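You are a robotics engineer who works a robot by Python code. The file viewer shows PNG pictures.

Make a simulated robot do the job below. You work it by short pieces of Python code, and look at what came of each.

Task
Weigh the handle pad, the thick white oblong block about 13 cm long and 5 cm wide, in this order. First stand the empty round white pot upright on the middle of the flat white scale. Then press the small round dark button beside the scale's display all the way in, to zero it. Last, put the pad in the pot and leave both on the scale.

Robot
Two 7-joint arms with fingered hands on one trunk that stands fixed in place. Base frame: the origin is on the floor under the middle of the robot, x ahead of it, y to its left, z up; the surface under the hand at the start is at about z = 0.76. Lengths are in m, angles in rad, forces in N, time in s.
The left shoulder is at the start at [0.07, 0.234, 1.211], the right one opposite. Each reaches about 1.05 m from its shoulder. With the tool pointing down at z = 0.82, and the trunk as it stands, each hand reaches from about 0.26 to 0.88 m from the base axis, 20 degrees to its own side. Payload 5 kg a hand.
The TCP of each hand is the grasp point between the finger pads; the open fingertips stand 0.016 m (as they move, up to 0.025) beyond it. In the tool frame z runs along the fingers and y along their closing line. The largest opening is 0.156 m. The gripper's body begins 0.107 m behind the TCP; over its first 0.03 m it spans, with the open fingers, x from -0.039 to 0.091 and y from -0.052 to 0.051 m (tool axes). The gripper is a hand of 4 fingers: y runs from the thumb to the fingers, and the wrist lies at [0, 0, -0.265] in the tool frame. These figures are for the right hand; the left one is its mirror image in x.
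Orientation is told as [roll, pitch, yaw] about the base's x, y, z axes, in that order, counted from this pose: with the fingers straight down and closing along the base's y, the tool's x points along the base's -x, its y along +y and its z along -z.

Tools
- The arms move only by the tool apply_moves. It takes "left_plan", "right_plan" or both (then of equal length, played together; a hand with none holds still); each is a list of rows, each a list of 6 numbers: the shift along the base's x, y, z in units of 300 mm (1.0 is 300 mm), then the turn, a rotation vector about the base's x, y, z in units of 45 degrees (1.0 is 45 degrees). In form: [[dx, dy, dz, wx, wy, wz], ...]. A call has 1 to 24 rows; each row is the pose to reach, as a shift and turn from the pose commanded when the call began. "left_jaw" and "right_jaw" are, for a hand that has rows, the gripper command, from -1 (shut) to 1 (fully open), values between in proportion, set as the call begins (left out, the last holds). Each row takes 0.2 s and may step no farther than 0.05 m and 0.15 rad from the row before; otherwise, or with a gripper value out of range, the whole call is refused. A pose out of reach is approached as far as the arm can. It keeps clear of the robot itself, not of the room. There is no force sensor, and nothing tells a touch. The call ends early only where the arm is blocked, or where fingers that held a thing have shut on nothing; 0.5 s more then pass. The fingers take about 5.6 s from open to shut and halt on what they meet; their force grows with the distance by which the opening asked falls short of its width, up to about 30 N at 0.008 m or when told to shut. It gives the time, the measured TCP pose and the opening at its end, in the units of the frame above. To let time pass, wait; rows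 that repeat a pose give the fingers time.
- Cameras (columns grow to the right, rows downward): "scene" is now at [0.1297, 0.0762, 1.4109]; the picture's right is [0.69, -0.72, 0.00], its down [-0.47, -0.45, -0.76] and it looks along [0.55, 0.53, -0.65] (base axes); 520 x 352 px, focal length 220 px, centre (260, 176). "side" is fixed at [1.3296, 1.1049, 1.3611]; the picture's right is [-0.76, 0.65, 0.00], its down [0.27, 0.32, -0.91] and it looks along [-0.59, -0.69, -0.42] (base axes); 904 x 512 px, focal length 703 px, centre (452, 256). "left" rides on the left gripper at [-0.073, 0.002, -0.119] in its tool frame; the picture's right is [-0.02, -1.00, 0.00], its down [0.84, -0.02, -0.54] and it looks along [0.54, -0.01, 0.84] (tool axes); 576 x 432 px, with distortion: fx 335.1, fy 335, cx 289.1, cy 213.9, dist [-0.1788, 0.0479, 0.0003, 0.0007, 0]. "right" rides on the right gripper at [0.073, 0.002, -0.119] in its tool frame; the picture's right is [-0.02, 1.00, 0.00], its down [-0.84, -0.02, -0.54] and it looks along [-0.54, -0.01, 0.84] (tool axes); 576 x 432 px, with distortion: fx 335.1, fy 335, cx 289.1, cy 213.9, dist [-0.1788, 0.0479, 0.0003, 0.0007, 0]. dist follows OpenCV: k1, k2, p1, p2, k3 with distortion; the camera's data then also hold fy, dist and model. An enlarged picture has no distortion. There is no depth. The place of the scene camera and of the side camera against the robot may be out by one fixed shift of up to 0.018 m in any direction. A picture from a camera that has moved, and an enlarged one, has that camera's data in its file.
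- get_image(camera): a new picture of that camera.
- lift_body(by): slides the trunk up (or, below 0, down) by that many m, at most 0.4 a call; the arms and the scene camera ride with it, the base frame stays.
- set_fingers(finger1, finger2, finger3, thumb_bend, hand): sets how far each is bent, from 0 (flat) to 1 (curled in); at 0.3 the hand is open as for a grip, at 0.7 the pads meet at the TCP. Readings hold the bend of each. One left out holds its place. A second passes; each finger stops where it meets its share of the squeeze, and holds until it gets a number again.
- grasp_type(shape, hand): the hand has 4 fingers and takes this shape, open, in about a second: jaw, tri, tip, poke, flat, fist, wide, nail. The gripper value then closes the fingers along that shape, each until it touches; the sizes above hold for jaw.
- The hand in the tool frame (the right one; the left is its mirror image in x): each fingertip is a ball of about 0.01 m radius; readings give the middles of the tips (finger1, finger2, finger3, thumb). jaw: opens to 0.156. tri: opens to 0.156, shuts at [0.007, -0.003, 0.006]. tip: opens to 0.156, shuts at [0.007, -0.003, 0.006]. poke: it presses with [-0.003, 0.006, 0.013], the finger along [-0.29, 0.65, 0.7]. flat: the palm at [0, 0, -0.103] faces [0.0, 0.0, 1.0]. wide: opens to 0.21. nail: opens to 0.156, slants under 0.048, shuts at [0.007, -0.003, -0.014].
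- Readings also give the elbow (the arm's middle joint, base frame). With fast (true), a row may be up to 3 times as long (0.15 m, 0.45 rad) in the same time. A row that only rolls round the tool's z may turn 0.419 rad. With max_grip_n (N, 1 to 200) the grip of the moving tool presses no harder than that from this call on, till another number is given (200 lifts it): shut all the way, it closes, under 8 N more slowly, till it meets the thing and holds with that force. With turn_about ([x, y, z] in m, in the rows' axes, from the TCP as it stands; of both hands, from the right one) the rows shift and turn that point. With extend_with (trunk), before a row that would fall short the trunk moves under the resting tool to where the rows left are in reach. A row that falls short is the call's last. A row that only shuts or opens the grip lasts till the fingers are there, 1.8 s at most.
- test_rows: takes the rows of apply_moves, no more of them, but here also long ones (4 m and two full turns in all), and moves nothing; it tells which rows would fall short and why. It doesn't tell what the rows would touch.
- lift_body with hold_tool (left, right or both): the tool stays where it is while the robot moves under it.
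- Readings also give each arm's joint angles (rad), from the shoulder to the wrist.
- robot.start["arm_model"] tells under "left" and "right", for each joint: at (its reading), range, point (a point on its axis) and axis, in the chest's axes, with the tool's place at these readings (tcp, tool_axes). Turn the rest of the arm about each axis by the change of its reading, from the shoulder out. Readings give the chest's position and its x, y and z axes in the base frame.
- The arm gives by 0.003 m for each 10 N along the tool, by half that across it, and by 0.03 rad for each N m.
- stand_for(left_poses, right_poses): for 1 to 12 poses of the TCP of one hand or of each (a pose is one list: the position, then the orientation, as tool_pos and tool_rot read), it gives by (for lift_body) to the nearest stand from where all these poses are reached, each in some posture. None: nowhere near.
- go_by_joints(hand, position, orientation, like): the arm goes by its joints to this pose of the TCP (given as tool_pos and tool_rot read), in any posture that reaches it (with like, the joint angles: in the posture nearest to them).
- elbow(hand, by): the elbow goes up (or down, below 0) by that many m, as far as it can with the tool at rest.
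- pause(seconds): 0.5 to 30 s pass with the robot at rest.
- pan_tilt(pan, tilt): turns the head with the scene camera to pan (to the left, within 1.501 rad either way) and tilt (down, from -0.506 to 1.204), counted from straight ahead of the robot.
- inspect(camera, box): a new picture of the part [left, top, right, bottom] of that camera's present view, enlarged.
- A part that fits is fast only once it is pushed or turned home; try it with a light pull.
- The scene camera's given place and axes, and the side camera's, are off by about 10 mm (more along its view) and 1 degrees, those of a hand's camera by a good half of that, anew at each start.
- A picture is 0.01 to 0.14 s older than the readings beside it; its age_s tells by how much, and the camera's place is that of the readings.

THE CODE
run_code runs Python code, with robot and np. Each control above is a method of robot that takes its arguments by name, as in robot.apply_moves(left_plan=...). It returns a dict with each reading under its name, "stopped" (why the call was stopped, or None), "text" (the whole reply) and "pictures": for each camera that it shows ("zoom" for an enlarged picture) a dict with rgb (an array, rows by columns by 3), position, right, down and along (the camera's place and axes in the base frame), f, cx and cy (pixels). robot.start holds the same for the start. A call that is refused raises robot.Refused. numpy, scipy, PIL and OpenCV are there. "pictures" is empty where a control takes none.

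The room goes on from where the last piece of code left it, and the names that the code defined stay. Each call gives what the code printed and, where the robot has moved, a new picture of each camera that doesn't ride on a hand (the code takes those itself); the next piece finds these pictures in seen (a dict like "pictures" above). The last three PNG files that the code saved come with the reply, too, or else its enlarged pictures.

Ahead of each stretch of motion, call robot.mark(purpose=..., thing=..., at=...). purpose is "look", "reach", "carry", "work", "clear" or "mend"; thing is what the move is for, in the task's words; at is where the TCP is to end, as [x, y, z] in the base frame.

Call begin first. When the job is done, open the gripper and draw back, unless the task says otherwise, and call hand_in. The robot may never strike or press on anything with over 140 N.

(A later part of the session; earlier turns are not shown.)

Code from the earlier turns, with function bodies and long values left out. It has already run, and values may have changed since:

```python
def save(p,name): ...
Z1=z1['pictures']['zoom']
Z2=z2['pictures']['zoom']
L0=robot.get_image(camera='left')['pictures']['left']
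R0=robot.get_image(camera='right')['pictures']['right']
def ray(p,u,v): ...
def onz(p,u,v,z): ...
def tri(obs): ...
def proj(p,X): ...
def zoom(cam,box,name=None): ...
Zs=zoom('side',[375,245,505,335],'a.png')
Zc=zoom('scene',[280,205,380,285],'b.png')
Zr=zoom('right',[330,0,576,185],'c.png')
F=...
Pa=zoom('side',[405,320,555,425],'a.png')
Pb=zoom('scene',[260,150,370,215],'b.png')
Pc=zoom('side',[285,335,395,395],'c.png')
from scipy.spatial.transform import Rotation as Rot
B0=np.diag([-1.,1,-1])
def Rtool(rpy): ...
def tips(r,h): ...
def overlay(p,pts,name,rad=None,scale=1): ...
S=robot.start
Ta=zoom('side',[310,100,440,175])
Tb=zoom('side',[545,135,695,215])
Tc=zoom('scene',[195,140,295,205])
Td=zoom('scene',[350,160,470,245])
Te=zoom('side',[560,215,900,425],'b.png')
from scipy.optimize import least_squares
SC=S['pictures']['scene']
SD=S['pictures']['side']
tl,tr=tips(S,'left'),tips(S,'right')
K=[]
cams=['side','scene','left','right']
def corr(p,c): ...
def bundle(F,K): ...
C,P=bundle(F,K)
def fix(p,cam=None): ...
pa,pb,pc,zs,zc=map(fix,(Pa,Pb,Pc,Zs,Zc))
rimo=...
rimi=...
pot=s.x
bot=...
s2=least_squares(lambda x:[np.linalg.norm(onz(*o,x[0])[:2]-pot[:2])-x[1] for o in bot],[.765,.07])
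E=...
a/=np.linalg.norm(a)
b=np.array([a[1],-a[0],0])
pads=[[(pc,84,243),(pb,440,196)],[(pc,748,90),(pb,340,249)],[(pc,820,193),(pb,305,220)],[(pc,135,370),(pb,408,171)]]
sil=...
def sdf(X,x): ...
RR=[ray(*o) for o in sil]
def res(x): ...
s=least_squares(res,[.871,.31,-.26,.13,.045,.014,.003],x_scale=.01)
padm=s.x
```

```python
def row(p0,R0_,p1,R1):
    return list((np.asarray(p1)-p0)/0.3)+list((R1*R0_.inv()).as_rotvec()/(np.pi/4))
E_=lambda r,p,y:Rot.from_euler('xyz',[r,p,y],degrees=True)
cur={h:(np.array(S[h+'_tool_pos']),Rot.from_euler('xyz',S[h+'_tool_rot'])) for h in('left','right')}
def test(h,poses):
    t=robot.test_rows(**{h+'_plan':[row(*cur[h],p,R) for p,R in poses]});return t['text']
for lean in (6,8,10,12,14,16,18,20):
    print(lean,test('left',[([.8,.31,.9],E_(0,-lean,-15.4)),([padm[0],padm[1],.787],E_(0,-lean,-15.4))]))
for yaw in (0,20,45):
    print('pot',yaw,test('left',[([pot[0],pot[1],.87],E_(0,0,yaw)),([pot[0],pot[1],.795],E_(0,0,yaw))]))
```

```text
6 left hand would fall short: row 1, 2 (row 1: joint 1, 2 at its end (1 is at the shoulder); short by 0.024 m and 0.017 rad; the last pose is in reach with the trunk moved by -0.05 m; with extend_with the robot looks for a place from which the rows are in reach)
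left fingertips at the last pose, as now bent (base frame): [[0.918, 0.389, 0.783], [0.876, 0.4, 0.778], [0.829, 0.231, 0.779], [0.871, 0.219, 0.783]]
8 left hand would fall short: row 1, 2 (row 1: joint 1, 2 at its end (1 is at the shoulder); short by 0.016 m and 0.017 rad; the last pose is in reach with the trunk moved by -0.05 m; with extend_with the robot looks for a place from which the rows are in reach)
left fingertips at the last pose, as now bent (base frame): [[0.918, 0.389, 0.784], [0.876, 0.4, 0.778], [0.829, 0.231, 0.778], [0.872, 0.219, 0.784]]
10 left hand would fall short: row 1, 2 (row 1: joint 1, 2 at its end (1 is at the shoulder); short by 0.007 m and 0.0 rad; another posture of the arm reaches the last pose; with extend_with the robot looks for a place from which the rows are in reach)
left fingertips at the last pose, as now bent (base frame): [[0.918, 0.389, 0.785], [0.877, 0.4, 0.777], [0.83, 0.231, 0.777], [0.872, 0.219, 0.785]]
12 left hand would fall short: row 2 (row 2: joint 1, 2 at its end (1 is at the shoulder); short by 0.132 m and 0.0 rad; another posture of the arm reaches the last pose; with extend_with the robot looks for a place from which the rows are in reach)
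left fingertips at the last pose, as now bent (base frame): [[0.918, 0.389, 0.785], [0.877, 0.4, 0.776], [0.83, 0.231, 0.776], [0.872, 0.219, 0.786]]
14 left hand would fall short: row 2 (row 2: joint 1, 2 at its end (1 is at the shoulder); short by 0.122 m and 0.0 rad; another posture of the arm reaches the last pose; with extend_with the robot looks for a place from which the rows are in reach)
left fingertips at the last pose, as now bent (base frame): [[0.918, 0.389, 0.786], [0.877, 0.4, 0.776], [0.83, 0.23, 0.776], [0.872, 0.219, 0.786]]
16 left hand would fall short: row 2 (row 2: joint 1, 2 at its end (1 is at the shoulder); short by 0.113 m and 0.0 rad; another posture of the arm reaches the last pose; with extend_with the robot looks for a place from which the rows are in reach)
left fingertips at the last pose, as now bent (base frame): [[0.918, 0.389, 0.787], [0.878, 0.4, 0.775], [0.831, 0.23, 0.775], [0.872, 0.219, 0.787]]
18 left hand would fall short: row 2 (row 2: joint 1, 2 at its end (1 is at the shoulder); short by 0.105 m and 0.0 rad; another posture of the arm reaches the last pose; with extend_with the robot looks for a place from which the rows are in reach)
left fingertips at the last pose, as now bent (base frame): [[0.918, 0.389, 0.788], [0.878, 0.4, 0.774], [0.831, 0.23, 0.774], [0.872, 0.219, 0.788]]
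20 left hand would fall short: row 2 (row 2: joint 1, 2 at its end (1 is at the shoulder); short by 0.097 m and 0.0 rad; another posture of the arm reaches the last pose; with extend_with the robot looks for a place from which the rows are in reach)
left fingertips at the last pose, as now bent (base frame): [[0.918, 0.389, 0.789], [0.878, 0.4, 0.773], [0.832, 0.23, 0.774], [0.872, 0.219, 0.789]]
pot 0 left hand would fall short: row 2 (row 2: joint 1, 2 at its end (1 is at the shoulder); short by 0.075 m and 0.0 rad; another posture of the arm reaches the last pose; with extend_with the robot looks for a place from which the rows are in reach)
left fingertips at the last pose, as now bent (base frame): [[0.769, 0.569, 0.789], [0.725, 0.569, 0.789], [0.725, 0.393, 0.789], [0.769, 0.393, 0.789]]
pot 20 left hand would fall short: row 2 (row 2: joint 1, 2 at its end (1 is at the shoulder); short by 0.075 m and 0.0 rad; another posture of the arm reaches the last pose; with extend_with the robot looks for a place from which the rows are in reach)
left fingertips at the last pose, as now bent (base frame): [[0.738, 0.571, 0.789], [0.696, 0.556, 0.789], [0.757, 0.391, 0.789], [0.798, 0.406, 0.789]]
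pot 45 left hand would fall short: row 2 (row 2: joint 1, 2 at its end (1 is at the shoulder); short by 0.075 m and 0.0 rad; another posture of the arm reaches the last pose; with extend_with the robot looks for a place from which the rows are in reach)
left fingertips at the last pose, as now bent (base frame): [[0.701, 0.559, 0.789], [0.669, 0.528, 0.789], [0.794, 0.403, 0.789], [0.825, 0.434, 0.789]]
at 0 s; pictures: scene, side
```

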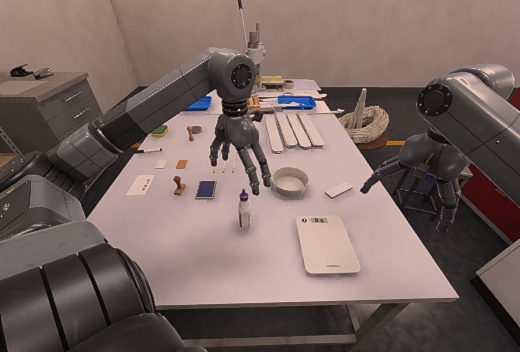

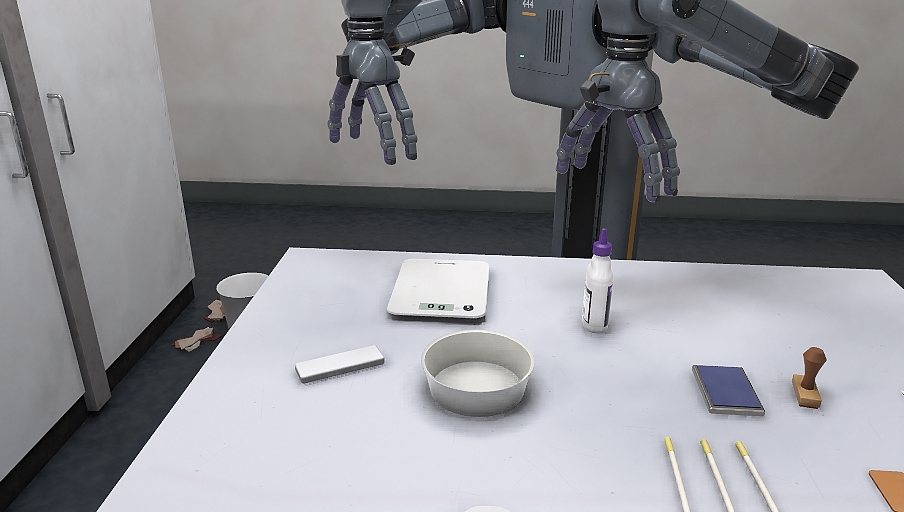

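```python
AM=S['arm_model']
def fk(h,q,chest=np.array([0,-.0003,1.2101])):
    m=AM[h];R=np.eye(3);t=np.zeros(3);pts=[]
    for i in range(7):
        p=np.array(m['point'][i]);a=np.array(m['axis'][i]);a=a/np.linalg.norm(a)
        pts.append(R@p+t+chest)
        Ri=Rot.from_rotvec(a*(q[i]-m['at'][i])).as_matrix()
        t=R@(p-Ri@p)+t;R=R@Ri
    return R@np.array(m['tcp'])+t+chest,Rot.from_matrix(R@np.array(m['tool_axes']).T@B0),np.array(pts)
def ik(h,p,R,q0,chest=np.array([0,-.0003,1.2101]),w=0.002):
    rg=np.array(AM[h]['range'])
    def f(q):
        x,Rq,_=fk(h,q,chest);return np.r_[x-p,0.3*(Rq*R.inv()).as_rotvec(),w*(q-q0)]
    s=least_squares(f,np.clip(q0,rg[:,0]+.06,rg[:,1]-.06),bounds=(rg[:,0]+.05,rg[:,1]-.05));return s.x,np.linalg.norm(s.fun[:6])
qs=np.array(S['left_joint angles'])
for q0 in ([1.2,.6,-1.1,1.0,-1.5,1.6,-1.3],[1.0,.7,-.7,1.0,-2.0,1.7,-1.3],[1.2,.6,-1.1,1.0,1.3,-1.7,0.3],[.8,.5,-.3,1.0,-2.5,1.8,-1.3]):
    q,e=ik('left',np.array([pot[0]-.01,pot[1],.92]),E_(0,0,0),np.array(q0));print(q,e,fk('left',q)[2][3])
    print(np.array([np.r_[fk('left',qs+(q-qs)*s)[0],fk('left',qs+(q-qs)*s)[1].as_euler('xyz',degrees=True)] for s in np.linspace(0,1,9)]))
for path in ([[.55,.47,1.0],[.65,.475,.95],[.73,.48,.89]],[[.52,.44,.99],[.60,.44,.93],[.73,.48,.87]],[[.55,.5,.99],[.62,.52,.93],[.73,.48,.87]]):
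    print(test('left',[(p,E_(0,0,0)) for p in path]+[([pot[0],pot[1],.795],E_(0,0,0))]))
```

```text
[ 1.3586  0.886  -1.2134  0.8428 -1.7982  1.6238 -1.6439] 9.612323679693082e-06 [0.3128 0.4858 1.1696]
[[  0.454    0.4674   1.0203  -0.0283  -0.0487  -0.0486]
 [  0.4837   0.4765   0.9903  -5.9496   0.2551   2.3928]
 [  0.5167   0.4758   0.9589 -10.7637   0.9152   3.5177]
 [  0.5526   0.4671   0.9295 -14.0632   1.6794   3.4897]
 [  0.59     0.4543   0.9054 -15.5121   2.3172   2.6358]
 [  0.6278   0.4431   0.8891 -14.869    2.6435   1.3987]
 [  0.6653   0.4401   0.8835 -12.0165   2.4983   0.2661]
 [  0.702    0.4513   0.8922  -6.9907   1.699   -0.3116]
 [  0.7367   0.4809   0.92     0.      -0.0009   0.0009]]
[ 1.1562  0.812  -0.7567  0.8633 -2.1182  1.7452 -1.6853] 1.3428409199090298e-05 [0.3157 0.4725 1.1281]
[[  0.454    0.4674   1.0203  -0.0283  -0.0487  -0.0486]
 [  0.4831   0.4919   0.9972  -4.1322  -0.8612   3.7581]
 [  0.5144   0.5061   0.9703  -7.6453  -0.9574   6.1579]
 [  0.5487   0.5098   0.9431 -10.1915  -0.6181   7.1439]
 [  0.5858   0.5048   0.9194 -11.4594  -0.127    6.862 ]
 [  0.6244   0.4946   0.9026 -11.2028   0.2906   5.5975]
 [  0.6633   0.4838   0.8954  -9.2468   0.4947   3.737 ]
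 [  0.7012   0.4777   0.9004  -5.5048   0.414    1.7215]
 [  0.7367   0.4809   0.92     0.0004  -0.0015   0.001 ]]
[ 1.1266  0.8403 -0.9025  1.1993  1.1753 -1.755   1.7939] 3.8396000049143194e-05 [0.3076 0.4776 1.1196]
[[   0.454     0.4674    1.0203   -0.0283   -0.0487   -0.0486]
 [   0.5589    0.3692    1.0705  -36.3969   -6.9591   25.739 ]
 [   0.6539    0.3385    1.1909  -71.1851   17.8517   46.7305]
 [   0.7371    0.4061    1.2972 -107.7185   58.5755   40.7409]
 [   0.8101    0.527     1.3122  129.3164   62.066   -62.51  ]
 [   0.8636    0.6195    1.2219   92.3635   18.6079  -76.5024]
 [   0.8756    0.6302    1.0788   63.0776  -16.7011  -60.5349]
 [   0.8299    0.5669    0.9599   22.8588  -23.4115  -25.4302]
 [   0.7367    0.4809    0.92     -0.0019    0.0033   -0.0038]]
[ 1.0039  0.6722 -0.3112  0.9072 -2.494   1.8686 -1.776 ] 1.3121030212880045e-05 [0.3239 0.444  1.0856]
[[ 0.454   0.4674  1.0203 -0.0283 -0.0487 -0.0486]
 [ 0.4826  0.5071  1.004  -2.3986 -2.2989  4.927 ]
 [ 0.5112  0.5355  0.9813 -4.7603 -3.3377  8.4901]
 [ 0.5427  0.5506  0.9554 -6.6973 -3.4458 10.4582]
 [ 0.578   0.5523  0.9309 -7.8641 -2.9686 10.7816]
 [ 0.6168  0.5425  0.9119 -7.9813 -2.2263  9.5743]
 [ 0.6576  0.5245  0.9022 -6.8202 -1.4417  7.1028]
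 [ 0.6983  0.5024  0.9043 -4.1986 -0.708   3.7543]
 [ 0.7367  0.4809  0.92    0.0006 -0.0013  0.0012]]
left hand would fall short: row 4 (row 4: joint 1, 2 at its end (1 is at the shoulder); short by 0.057 m and 0.0 rad; another posture of the arm reaches the last pose; with extend_with the robot looks for a place from which the rows are in reach)
left fingertips at the last pose, as now bent (base frame): [[0.769, 0.569, 0.789], [0.725, 0.569, 0.789], [0.725, 0.393, 0.789], [0.769, 0.393, 0.789]]
left hand would fall short: row 4 (row 4: joint 1, 2 at its end (1 is at the shoulder); short by 0.054 m and 0.0 rad; another posture of the arm reaches the last pose; with extend_with the robot looks for a place from which the rows are in reach)
left fingertips at the last pose, as now bent (base frame): [[0.769, 0.569, 0.789], [0.725, 0.569, 0.789], [0.725, 0.393, 0.789], [0.769, 0.393, 0.789]]
left hand would fall short: row 4 (row 4: joint 1, 2 at its end (1 is at the shoulder); short by 0.054 m and 0.0 rad; another posture of the arm reaches the last pose; with extend_with the robot looks for a place from which the rows are in reach)
left fingertips at the last pose, as now bent (base frame): [[0.769, 0.569, 0.789], [0.725, 0.569, 0.789], [0.725, 0.393, 0.789], [0.769, 0.393, 0.789]]
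at 0 s; pictures: scene, side
```

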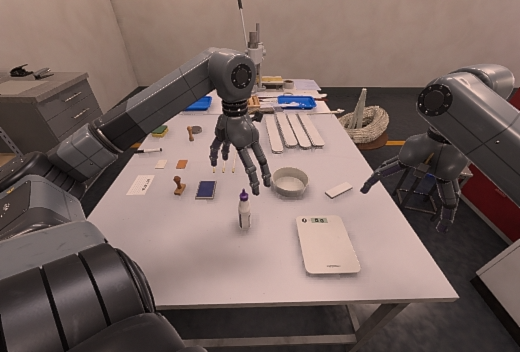

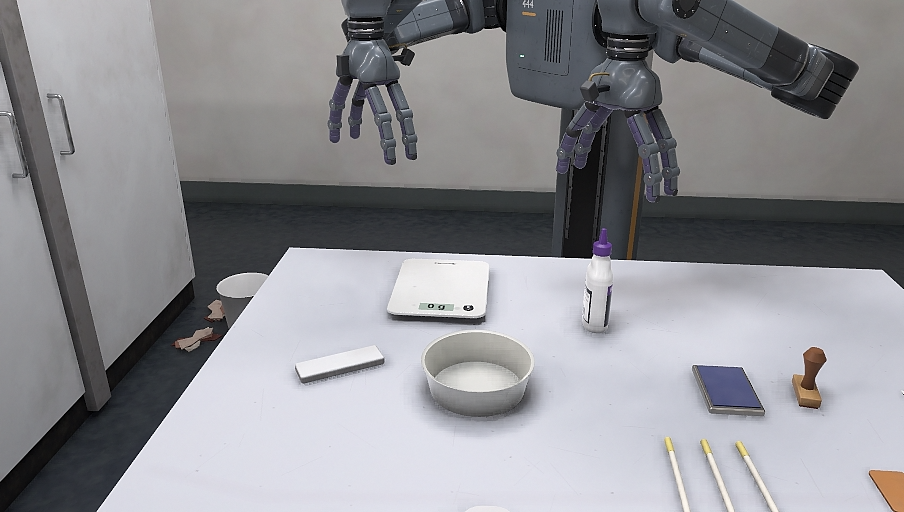

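```python
q,e=ik('left',np.array([pot[0],pot[1],.905]),E_(0,0,0),np.array([1.2,.83,-.9,.83,-2.0,1.7,-1.68]));print(q,e)
print(np.array([fk('left',qs+(q-qs)*s)[0] for s in np.linspace(0,1,9)]))
robot.mark(purpose='reach',thing='round white pot',at=[float(pot[0]),float(pot[1]),0.801])
r=robot.grasp_type(shape='wide',hand='left')
r=robot.go_by_joints(hand='left',position=[float(pot[0]),float(pot[1]),.905],orientation=[0,0,0],like=[float(v) for v in q])
print(r['text'])
L1=robot.get_image(camera='left')['pictures']['left'];L1['cam']='left'
def circ(c,z,rad,n=36): return [np.array([c[0]+rad*np.cos(t),c[1]+rad*np.sin(t),z]) for t in np.linspace(0,2*np.pi,n,endpoint=False)]
overlay(fix(L1),circ(pot,pot[2],pot[3])+circ(pot,.7616,.0658)+[P[k] for k in('btn','fl','fr','nr','nl')],'a.png',None,2)
```

```text
[ 1.2221  0.8041 -0.9088  0.7882 -2.0274  1.6762 -1.6916] 2.6833375336880994e-06
[[0.454  0.4674 1.0203]
 [0.4846 0.4892 0.9929]
 [0.5178 0.4999 0.9616]
 [0.5541 0.4997 0.9305]
 [0.5927 0.4913 0.9036]
 [0.6325 0.4794 0.8845]
 [0.6721 0.4698 0.8762]
 [0.7105 0.4686 0.8819]
 [0.7467 0.4809 0.905 ]]
t: 6.2
left_tool_pos: [0.7471, 0.481, 0.9057]
left_tool_rot: [0.0, 0.003, 0.004]
left_finger_gap: 0.2074
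left_shape: wide
left_bend: [0.07, 0.07, 0.07, 0.0]
left_fingertips: [[-0.0218, 0.1161, -0.0111], [0.022, 0.1157, -0.0112], [0.0218, -0.116, -0.0112], [-0.0223, -0.1145, -0.0145]]
left_joint angles: [1.222, 0.801, -0.906, 0.785, -2.028, 1.677, -1.689]
left_elbow: [0.3247, 0.4682, 1.1408]
right_tool_pos: [0.6526, 0.0883, 1.025]
right_tool_rot: [-0.001, -0.001, 0.0]
right_finger_gap: 0.1558
right_shape: jaw
right_bend: [0.3, 0.3, 0.3, 0.3]
right_fingertips: [[0.0222, 0.0875, 0.006], [-0.0217, 0.0875, 0.0061], [-0.0209, -0.0866, 0.0051], [0.0217, -0.0868, 0.006]]
right_joint angles: [1.37, 0.133, -1.152, 1.431, 1.304, -1.922, -0.363]
right_elbow: [0.418, -0.2507, 1.1502]
trunk travel left (down, up): [-0.596, 0.344]
chest position: [0.0001, -0.0003, 1.21]
chest axes: [[1.0, 0.0, -0.0002], [0.0, 1.0, -0.0003], [0.0002, 0.0003, 1.0]]
head pan, tilt: [0.763, 0.705]
at 6 s; pictures: scene, side, a.png
```

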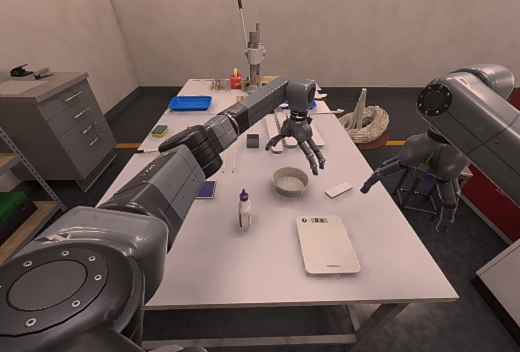

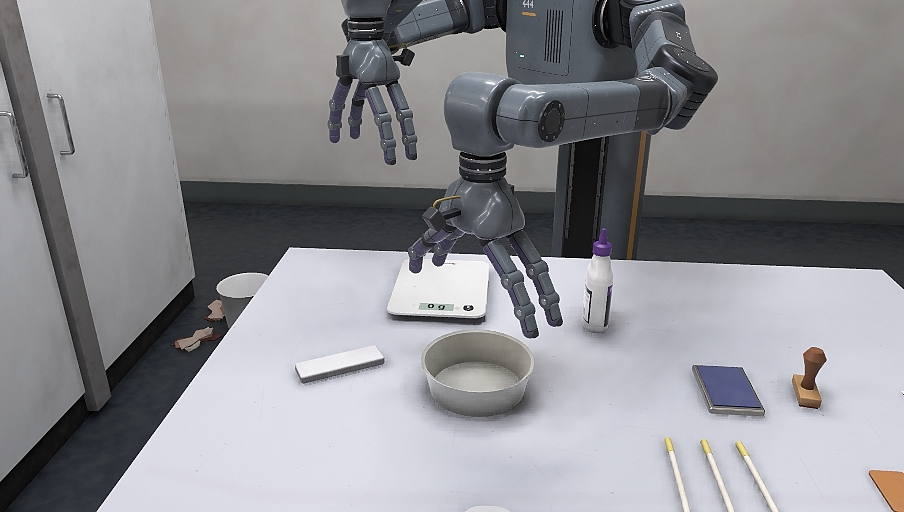

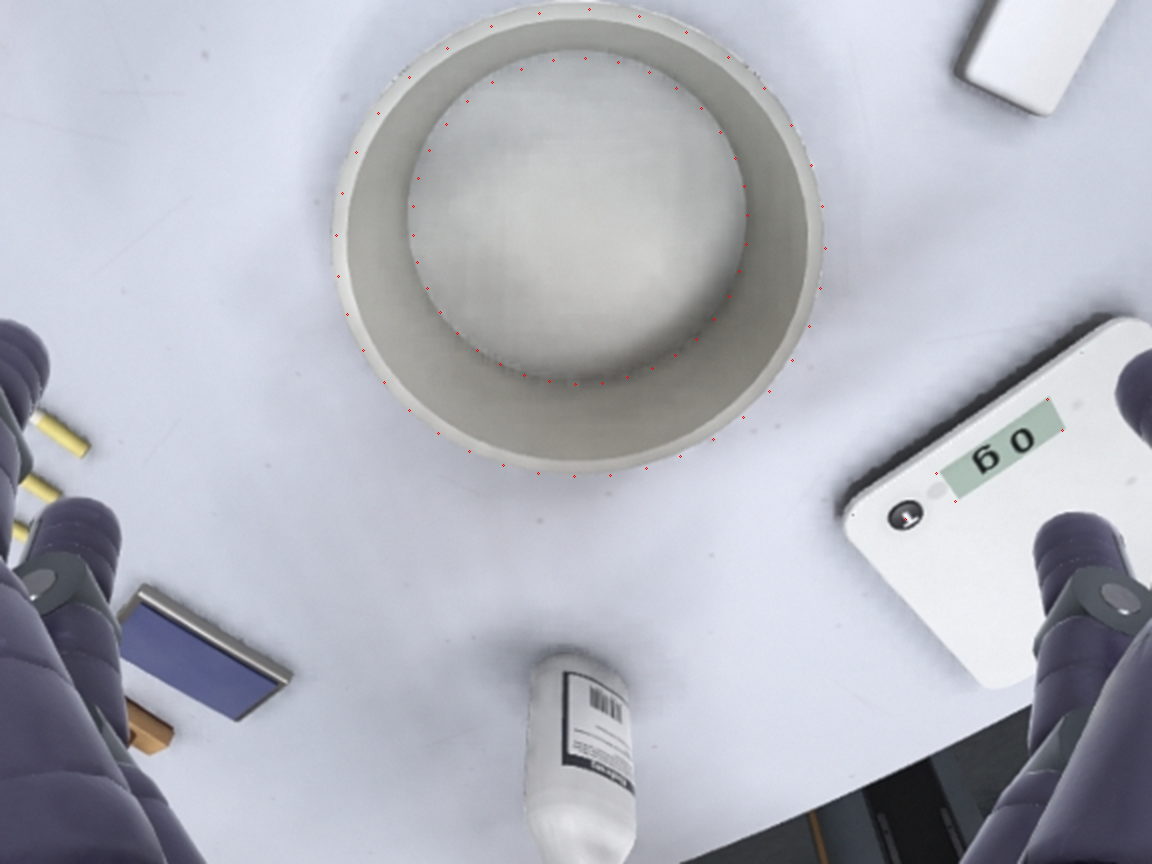

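```python
for k,uv in {'btn':(906,516),'nr':(939,471),'fr':(958,499),'nl':(1050,398),'fl':(1065,428),'p1':(237,719),'p4':(139,595)}.items():
    if k=='p1': F['p2'].append((L1,uv[0]/2,uv[1]/2))
    else: F[k].append((L1,uv[0]/2,uv[1]/2))
C,P=bundle(F,K)
for k in C:print(k,C[k])
for k in ('btn','fl','nr','tr'):print(k,P[k])
pa,pb,pc,zs,zc,l1=map(fix,(Pa,Pb,Pc,Zs,Zc,L1))
rimo=[(pa,u,v) for u,v in [(166,195),(718,207),(440,47),(300,66),(200,122),(690,143)]]+[(pb,u,v) for u,v in [(55,152),(234,163),(135,100)]]+[(l1,u/2,v/2) for u,v in [(332,235),(824,235),(578,473),(578,1)]]
rimi=[(pa,u,v) for u,v in [(181,195),(702,207),(440,59),(445,348),(232,283),(646,295)]]+[(pb,u,v) for u,v in [(59.5,152),(229,163),(135,104),(150,214)]]+[(l1,u/2,v/2) for u,v in [(347,235),(808,235),(578,461),(578,19)]]
def res(x):
    return [np.linalg.norm(onz(*o,x[2])[:2]-x[:2])-x[3] for o in rimo]+[np.linalg.norm(onz(*o,x[2])[:2]-x[:2])-x[4] for o in rimi]
s=least_squares(res,pot);pot=s.x;print(pot,np.abs(s.fun).max())
bot=[(pa,u,v) for u,v in [(435,203),(240,270),(640,282),(320,219),(560,227)]]+[(l1,u/2,v/2) for u,v in [(408,215),(746,215),(578,50),(578,381)]]
s2=least_squares(lambda x:[np.linalg.norm(onz(*o,x[0])[:2]-pot[:2])-x[1] for o in bot],[.765,.07]);print('inner floor',s2.x,s2.fun)
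cur['left']=(np.array([.7467,.4809,.905]),E_(0,0,0))
from scipy.interpolate import BSpline
def bez(pts,s):
    pts=[np.asarray(p,float) for p in pts]
    while len(pts)>1: pts=[(1-s)*a+s*b for a,b in zip(pts,pts[1:])]
    return pts[0]
def ease(t): return 0.5*t+0.5*(3*t*t-2*t**3)
def path(h,via,R1,n,e=ease,rs=(0,1)):
    p0,Ra=cur[h];rv=(R1*Ra.inv()).as_rotvec();out=[]
    for i in range(1,n+1):
        s=e(i/n);k=np.clip((s-rs[0])/(rs[1]-rs[0]),0,1)
        out.append((bez([p0]+list(via),s),Rot.from_rotvec(rv*k)*Ra))
    return out
def go(left=None,right=None,**kw):
    a={}
    for h,ps in(('left',left),('right',right)):
        if ps: a[h+'_plan']=[[float(v) for v in row(*cur[h],p,R)] for p,R in ps]
    r=robot.apply_moves(**a,**kw)
    for h,ps in(('left',left),('right',right)):
        if ps:
            cur[h]=(np.array(ps[-1][0]),ps[-1][1])
            if r['stopped'] or np.linalg.norm(np.array(r[h+'_tool_pos'])-cur[h][0])>.008:
                print('!! off',r['text']);cur[h]=(np.array(r[h+'_tool_pos']),Rot.from_euler('xyz',r[h+'_tool_rot']))
    return r
def show(r,h='left'):
    print(r['stopped'],r['t'],*[(k,r[h+'_'+k]) for k in('tool_pos','tool_rot','finger_gap','bend','fingertips','joint angles','elbow')],r['chest position'],sep='\n');print(tips(r,h))
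G=np.array([pot[0],pot[1],.801])
print(test('left',[(G,E_(0,0,0)),(G+[0,0,.06],E_(0,0,0)),([.6,.22,.85],E_(0,0,-20)),([.6,.22,.82],E_(0,0,-20))]))
print(test('right',[([.61,-.09,1.015],E_(0,0,0))]))
```

```text
cost 24.103516012474522 234 max 2.915032044199279
side [-0.0001  0.0019 -0.0029  0.005   0.0011 -0.0055]
scene [-0.0048 -0.0109  0.0089  0.011   0.0088 -0.0052]
left [-0.0001 -0.0064  0.0024  0.0041 -0.0027  0.0033]
right [ 0.006   0.0048  0.0115 -0.0011 -0.0009 -0.0025]
btn [0.6216 0.3185 0.7798]
fl [0.6736 0.2503 0.7778]
nr [0.6484 0.3096 0.7784]
tr [ 0.7132 -0.1465  0.7598]
[0.7484 0.4816 0.808  0.0814 0.0764] 0.0019827927554203623
inner floor [0.761  0.0664] [-0.0002  0.     -0.      0.0005 -0.0002  0.0006 -0.001   0.0003  0.0001]
every row is in reach
left fingertips at the last pose, as now bent (base frame): [[0.66, 0.321, 0.831], [0.619, 0.336, 0.831], [0.54, 0.118, 0.831], [0.581, 0.104, 0.834]]
every row is in reach
right fingertips at the last pose, as now bent (base frame): [[0.588, -0.003, 1.01], [0.632, -0.003, 1.009], [0.632, -0.177, 1.01], [0.588, -0.177, 1.01]]
at 6 s; pictures: scene, side
```

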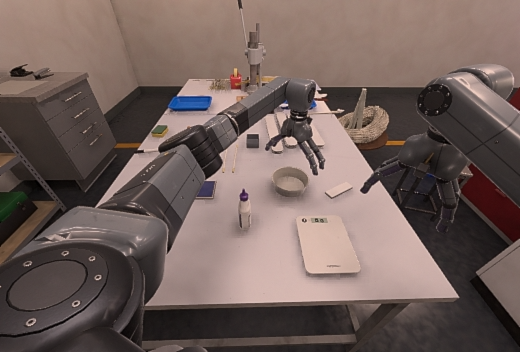

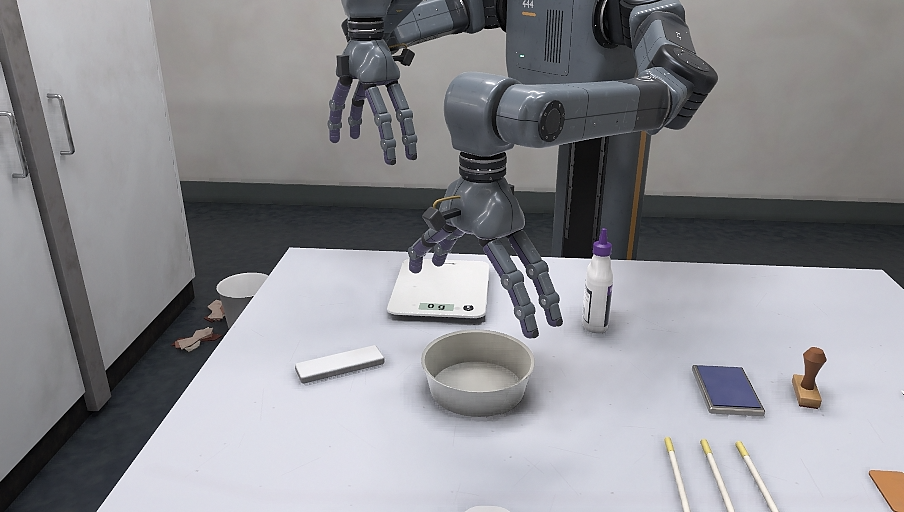

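```python
robot.mark(purpose='reach',thing='round white pot',at=G.tolist())
r=go(left=path('left',[G],E_(0,0,0),7),right=path('right',[[.61,-.09,1.015]],E_(0,0,0),7),left_jaw=0.8)
show(r)
if not r['stopped']:
    r=go(left=[cur['left']],left_jaw=-1,max_grip_n=15);show(r)
zoom('side',[380,250,600,430],'a.png')
save(robot.get_image(camera='left')['pictures']['left'],'b.png')
```

```text
None
8.1
('tool_pos', [0.749, 0.4802, 0.8012])
('tool_rot', [0.0, 0.003, 0.004])
('finger_gap', 0.1891)
('bend', [0.17, 0.17, 0.17, 0.09])
('fingertips', [[-0.0213, 0.1036, -0.0052], [0.022, 0.1034, -0.0045], [0.022, -0.1046, -0.0052], [-0.0216, -0.1038, -0.0049]])
('joint angles', [1.121, 0.745, -0.942, 0.677, -2.011, 1.504, -1.724])
('elbow', [0.3306, 0.4524, 1.1084])
[-0.0001, -0.0007, 1.2105]
[[0.7699 0.5839 0.8063]
 [0.7266 0.5835 0.8058]
 [0.7274 0.3755 0.8065]
 [0.771  0.3765 0.806 ]]
None
10.3
('tool_pos', [0.749, 0.4804, 0.8016])
('tool_rot', [-0.002, 0.001, 0.004])
('finger_gap', 0.1514)
('bend', [0.33, 0.33, 0.32, 0.31])
('fingertips', [[-0.0221, 0.0824, 0.0071], [0.0218, 0.0828, 0.0067], [0.0225, -0.0842, 0.0067], [-0.0225, -0.0861, 0.0068]])
('joint angles', [1.121, 0.747, -0.941, 0.681, -2.009, 1.504, -1.724])
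('elbow', [0.33, 0.4539, 1.1082])
[-0.0, -0.0005, 1.2105]
[[0.7708 0.5629 0.7943]
 [0.7269 0.5631 0.7948]
 [0.7268 0.3961 0.7951]
 [0.7718 0.3944 0.7949]]
at 10 s; pictures: scene, side, a.png, b.png
```

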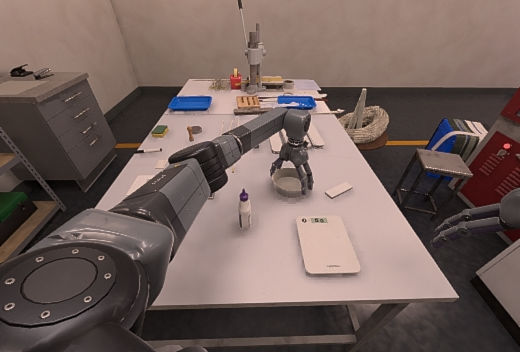

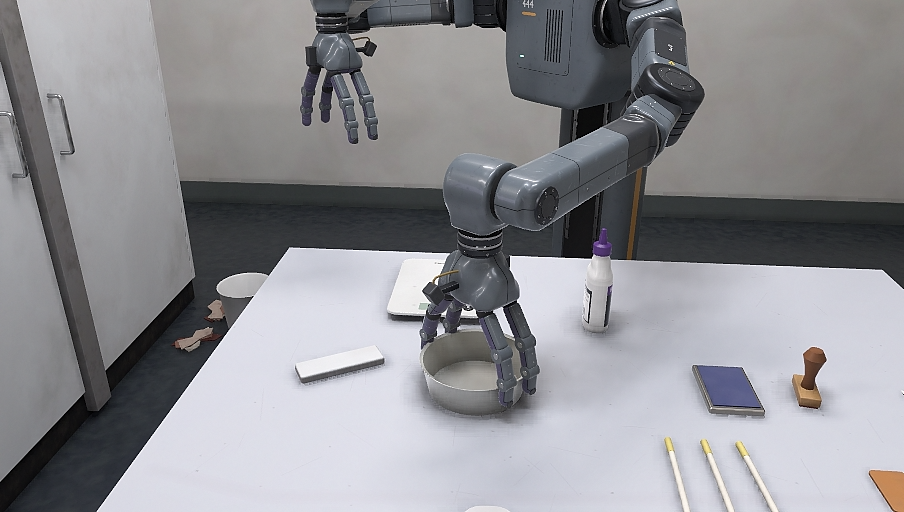

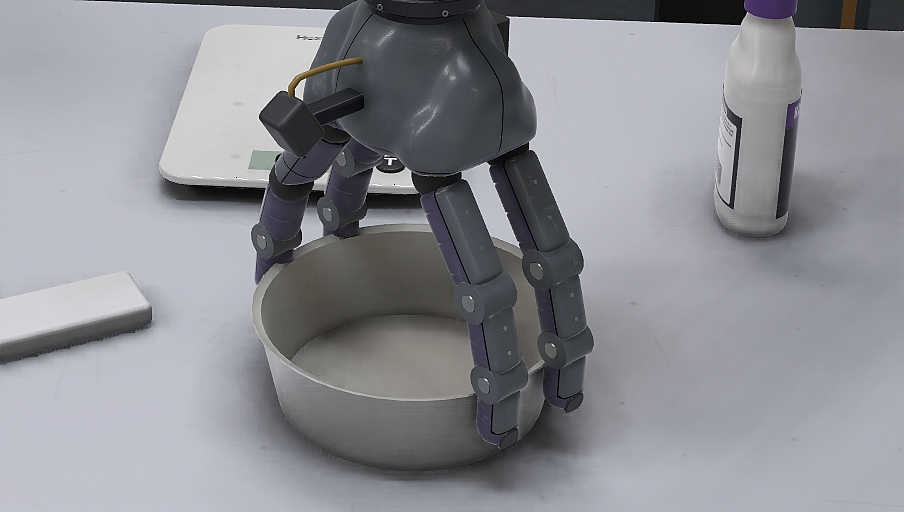

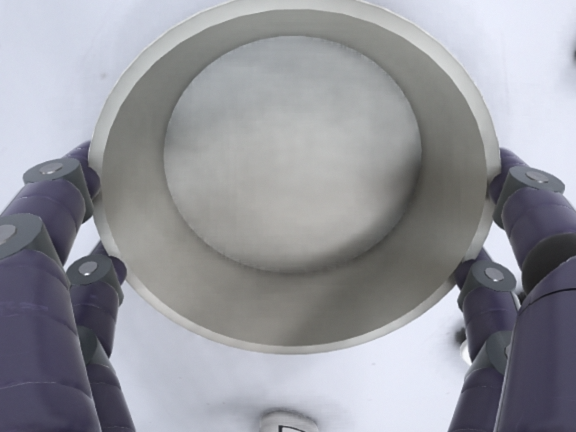

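```python
Lg=robot.get_image(camera='left')['pictures']['left'];Lg['cam']='left'
T=np.array([.598,.2165,.819])
robot.mark(purpose='carry',thing='round white pot',at=T.tolist())
ps=path('left',[G+[0,0,.09],T+[0.01,0.02,.075],T+[0,0,.014]],E_(0,0,-20),17,e=lambda t:.25*t+.75*(3*t*t-2*t**3),rs=(.1,.95))
r=go(left=ps);show(r)
Zq=zoom('side',[360,220,520,340],'a.png')
Lh=robot.get_image(camera='left')['pictures']['left'];Lh['cam']='left';save(Lh,'b.png')
zoom('scene',[270,195,390,285],'c.png')
```

```text
None
14.2
('tool_pos', [0.5986, 0.2155, 0.8336])
('tool_rot', [-0.006, 0.0, -0.348])
('finger_gap', 0.1502)
('bend', [0.33, 0.33, 0.32, 0.31])
('fingertips', [[-0.0221, 0.0824, 0.0071], [0.0218, 0.0828, 0.0067], [0.0217, -0.0827, 0.0067], [-0.0217, -0.0863, 0.007]])
('joint angles', [0.946, 0.902, -1.021, 1.635, -1.936, 1.625, -1.3])
('elbow', [0.2753, 0.4916, 1.0876])
[-0.0, -0.0005, 1.2105]
[[0.6475 0.2854 0.826 ]
 [0.6063 0.3007 0.8264]
 [0.55   0.1451 0.8274]
 [0.5896 0.1269 0.8271]]
at 14 s; pictures: scene, side, a.png, b.png, c.png
```

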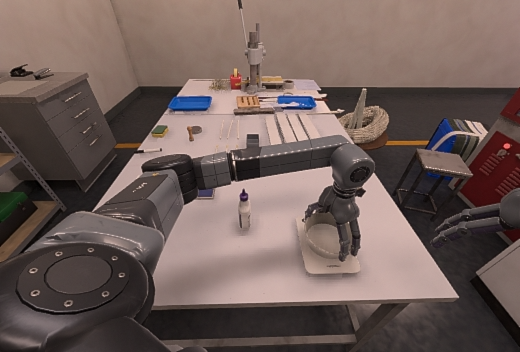

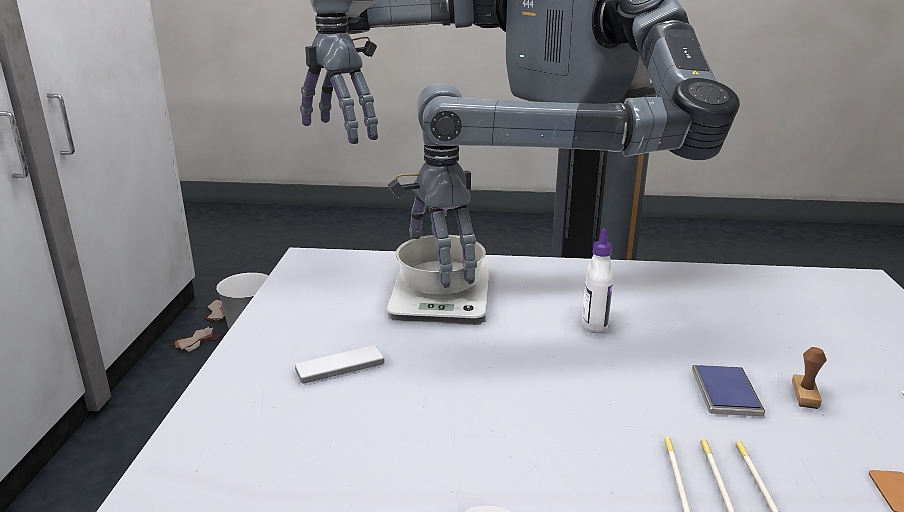

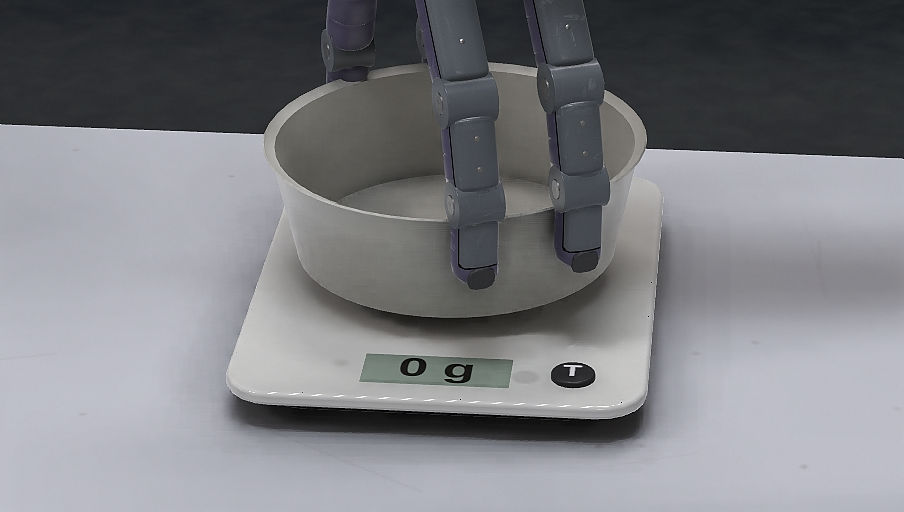

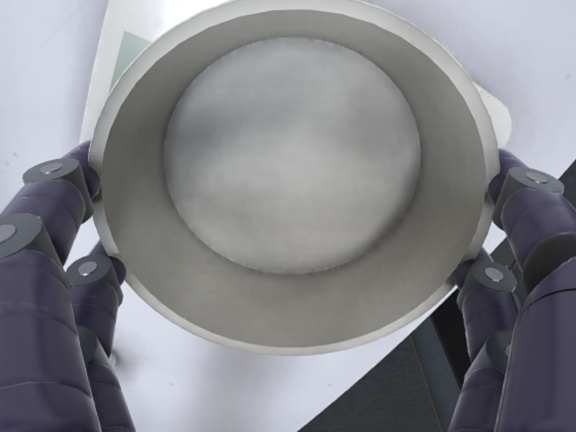

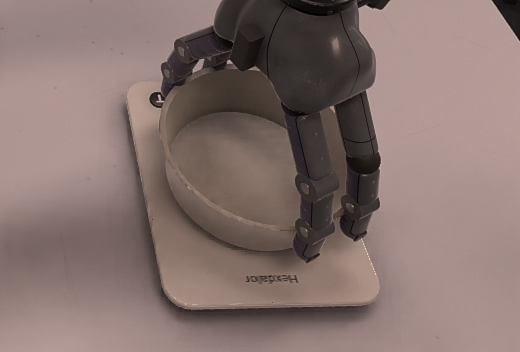

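```python
T=np.array([.598,.2175,.8185])
robot.mark(purpose='carry',thing='round white pot',at=T.tolist())
r=go(left=path('left',[T],E_(0,0,-20),3));show(r)
zoom('side',[360,220,520,340],'a.png')
robot.mark(purpose='clear',thing='round white pot',at=T.tolist())
r=go(left=[cur['left']],left_jaw=0.74);show(r)
Zq=zoom('side',[360,220,520,340],'b.png');Zq['cam']='side'
Li=robot.get_image(camera='left')['pictures']['left'];Li['cam']='left';overlay(Li,[],'c.png',None,2)
```

```text
None
15.0
('tool_pos', [0.5985, 0.2173, 0.8193])
('tool_rot', [-0.006, -0.002, -0.348])
('finger_gap', 0.1499)
('bend', [0.33, 0.33, 0.32, 0.31])
('fingertips', [[-0.0221, 0.0824, 0.0071], [0.0218, 0.0828, 0.0067], [0.0217, -0.0827, 0.0067], [-0.0222, -0.0856, 0.0068]])
('joint angles', [0.93, 0.904, -1.028, 1.627, -1.944, 1.6, -1.307])
('elbow', [0.2696, 0.4923, 1.0817])
[-0.0, -0.0006, 1.2105]
[[0.6474 0.2872 0.8117]
 [0.6062 0.3025 0.8121]
 [0.5499 0.1469 0.8131]
 [0.5902 0.1292 0.8131]]
None
16.4
('tool_pos', [0.5967, 0.2183, 0.8192])
('tool_rot', [-0.006, 0.0, -0.348])
('finger_gap', 0.1819)
('bend', [0.2, 0.2, 0.19, 0.14])
('fingertips', [[-0.022, 0.1012, -0.0016], [0.0221, 0.1006, -0.0015], [0.0219, -0.1008, -0.0026], [-0.0218, -0.1019, -0.0021]])
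('joint angles', [0.93, 0.902, -1.028, 1.627, -1.944, 1.6, -1.307])
('elbow', [0.2725, 0.4911, 1.0799])
[0.0001, -0.0005, 1.2105]
[[0.6519 0.3059 0.8202]
 [0.6102 0.3204 0.8201]
 [0.5417 0.131  0.8224]
 [0.5824 0.1151 0.8219]]
at 16 s; pictures: scene, side, a.png, b.png, c.png
```

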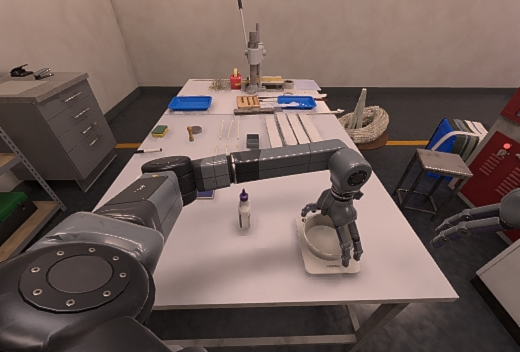

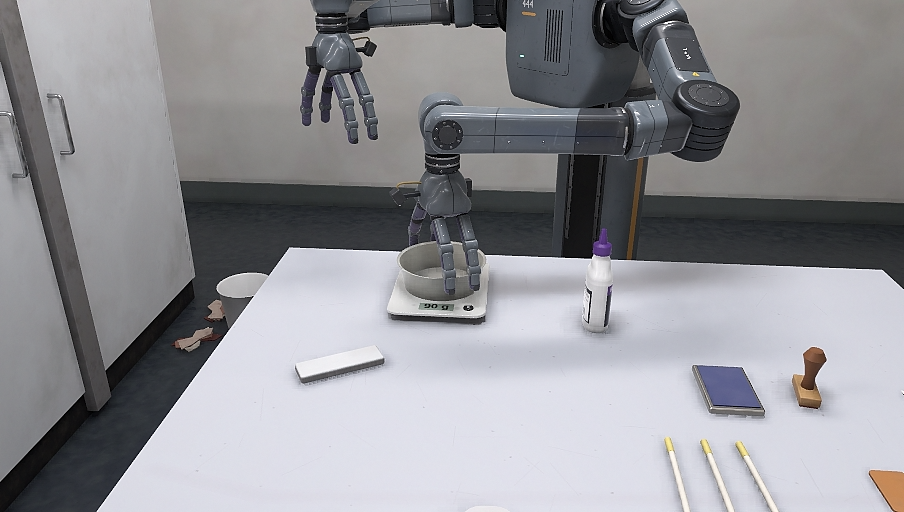

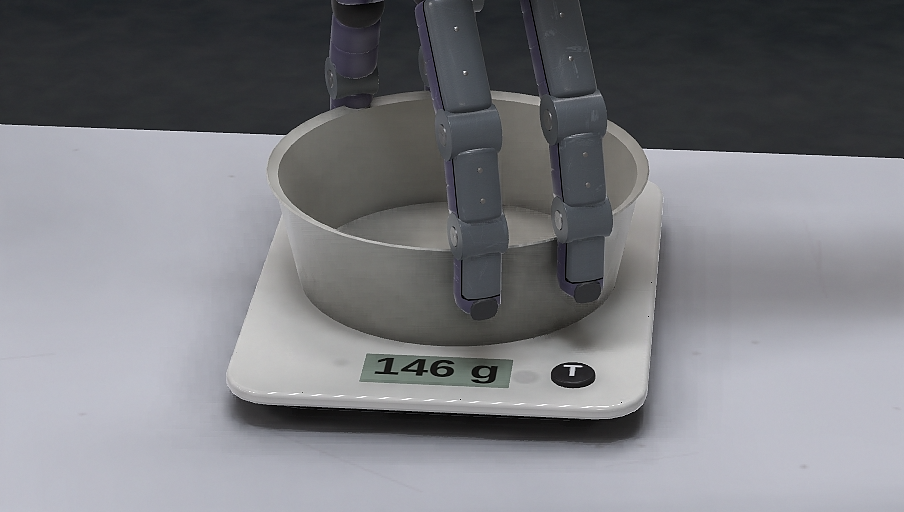

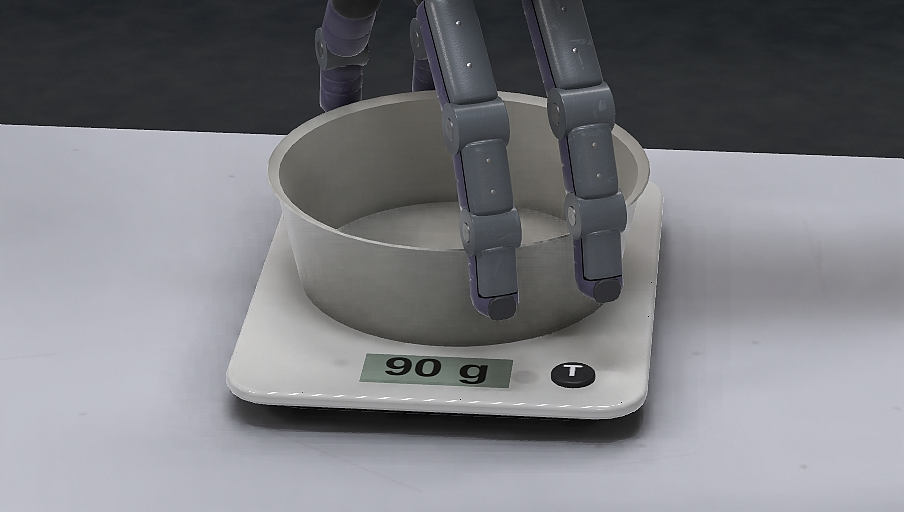

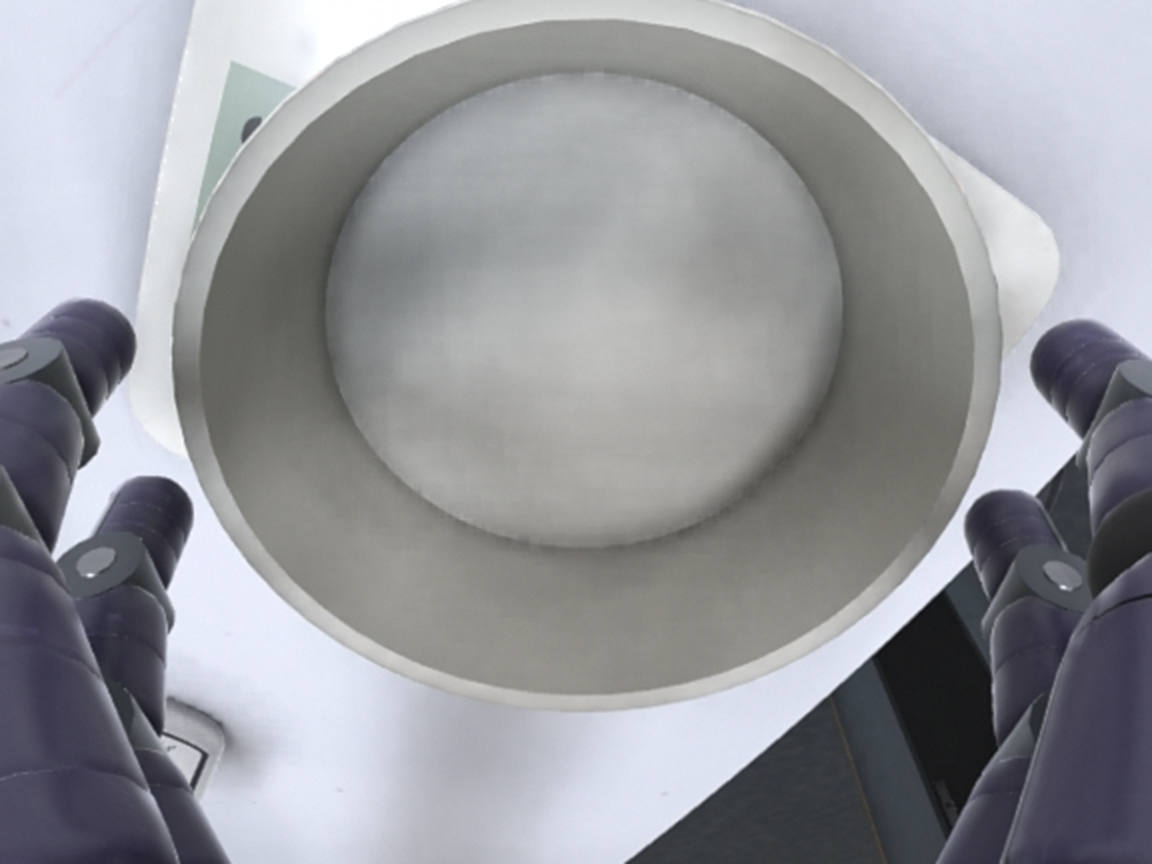

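```python
rlast=r
def intool(p,u,v,rr,x):
    o,d=ray(fix(p),u,v);R=Rtool(rr['left_tool_rot']);o=R.T@(o-rr['left_tool_pos']);d=R.T@d
    return o+d*(x-o[0])/d[0]
print('0.3',intool(Tb,625,282,S,-.033),intool(Tb,595,115,S,-.033),intool(Tb,734,245,S,.011),intool(Tb,706,82,S,.011),intool(L0,82,269,S,.011))
print('0.2',intool(Li,48,281,r,.011),intool(Zq,571,213,r,.011),intool(Zq,553,112,r,.011))
li,zq=fix(Li),fix(Zq)
rimi=[(li,u/2,v/2) for u,v in [(200,360),(974,360),(590,19),(590,695)]]+[(zq,u,v) for u,v in [(280,172),(638,172),(430,99),(440,249)]]
s=least_squares(lambda x:[np.linalg.norm(onz(*o,x[2])[:2]-x[:2])-x[3] for o in rimi],[.6,.22,.826,.076]);pot2=s.x;print(pot2,s.fun)
fl=[(li,u/2,v/2) for u,v in [(326,305),(843,305),(590,72),(590,547)]]
for z in (.779,.781,.783):
    s=least_squares(lambda x:[np.linalg.norm(onz(*o,z)[:2]-x[:2])-x[2] for o in fl],[.6,.22,.066]);print(z,s.x,np.linalg.norm(onz(zq,440,203,z)[:2]-s.x[:2]))
Zb=zoom('side',[448,296,488,320],'a.png')
```

```text
0.3 [-0.033   0.085  -0.0204] [-0.033   0.071  -0.0585] [ 0.011   0.0855 -0.0208] [ 0.011   0.0717 -0.0589] [ 0.011   0.0839 -0.0217]
0.2 [ 0.011   0.0946 -0.0267] [ 0.011   0.0967 -0.0295] [ 0.011   0.0757 -0.0643]
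[0.5972 0.2155 0.8255 0.0762] [ 0.      0.0004  0.0011 -0.0006 -0.0013  0.0006  0.0001 -0.0003]
0.779 [0.5979 0.215  0.0662] 0.06538652071698402
0.781 [0.5989 0.2147 0.0653] 0.061496570503995526
0.783 [0.5998 0.2145 0.0645] 0.057611948017164544
at 16 s; pictures: a.png
```

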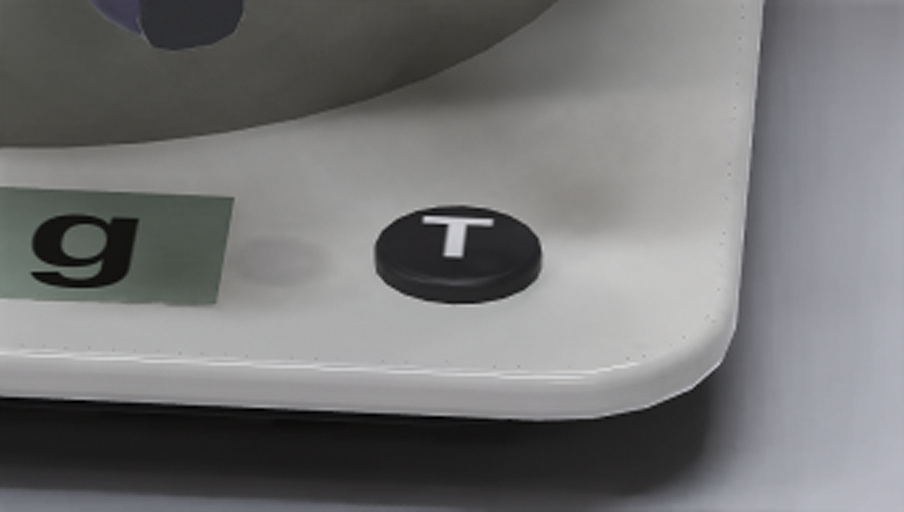

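```python
def fingerpts(chain):
    out=[]
    for sx in(-.022,.022):
        for sy in(1,-1):
            for (y0,z0),(y1,z1) in zip(chain,chain[1:]):
                for t in np.linspace(0,1,10): out.append([sx,sy*(y0+(y1-y0)*t),z0+(z1-z0)*t])
    return np.array(out)
def potclear(p,R,fp):
    X=p+fp@(R.as_matrix()@B0).T;rr=np.linalg.norm(X[:,:2]-pot2[:2],axis=1)
    W=np.array([[.068+(.0788-.068)*t,.779+(.8235-.779)*t] for t in np.linspace(0,1,20)])
    return np.min(np.linalg.norm(np.stack([rr,X[:,2]],1)[:,None]-W[None],axis=2))-.0026-.0105
fp=fingerpts([(.1007,-.0015),(.095,-.028),(.0757,-.0643),(.04,-.112)])
f2=B0@np.array([.022,.1006,-.0015])
Rp=E_(-22,-14,-20);p0,Ra=cur['left'];t0=p0+Ra.apply(f2);btn=P['btn']
ps=[];n=7
for i in range(1,n+1):
    s=ease(i/n);R=Rot.from_rotvec((Rp*Ra.inv()).as_rotvec()*s)*Ra
    t=bez([t0,[.617,.3195,.819],btn+[0,0,.019]],s);ps.append((t-R.apply(f2),R))
cl=[potclear(p,R,fp) for p,R in ps+[(ps[-1][0]-[0,0,.014],Rp)]];print(np.array(cl))
tt=test('left',ps);print(tt)
if min(cl)>.007 and tt.startswith('every'):
    robot.mark(purpose='reach',thing="small round dark button beside the scale's display",at=ps[-1][0].tolist())
    r=go(left=ps);show(r)
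    zoom('side',[415,270,515,330],'a.png')
    Lj=robot.get_image(camera='left')['pictures']['left'];Lj['cam']='left';overlay(fix(Lj),circ(btn,btn[2],.009,12),'b.png',None,2)
    zc2=zoom('scene',[275,195,345,240]);overlay(fix(zc2,'scene'),[btn,tips(r,'left')[1]],'c.png',None,1)
```

```text
[0.0089 0.0115 0.0135 0.0143 0.0156 0.0172 0.0186 0.0188]
every row is in reach
left fingertips at the last pose, as now bent (base frame): [[0.662, 0.304, 0.81], [0.622, 0.319, 0.799], [0.541, 0.149, 0.872], [0.58, 0.134, 0.883]]
None
18.2
('tool_pos', [0.6004, 0.2266, 0.8403])
('tool_rot', [-0.381, -0.244, -0.353])
('finger_gap', 0.1819)
('bend', [0.2, 0.2, 0.2, 0.15])
('fingertips', [[-0.022, 0.1012, -0.0016], [0.0221, 0.1006, -0.0015], [0.0219, -0.1008, -0.0026], [-0.021, -0.1012, -0.002]])
('joint angles', [0.709, 1.105, -0.852, 1.639, -1.539, 1.267, -1.634])
('elbow', [0.2042, 0.5329, 1.0891])
[-0.0002, -0.0001, 1.2105]
[[0.6613 0.3049 0.8105]
 [0.6209 0.3192 0.8   ]
 [0.5394 0.1504 0.8737]
 [0.5783 0.1354 0.8837]]
at 18 s; pictures: scene, side, a.png, b.png, c.png
```

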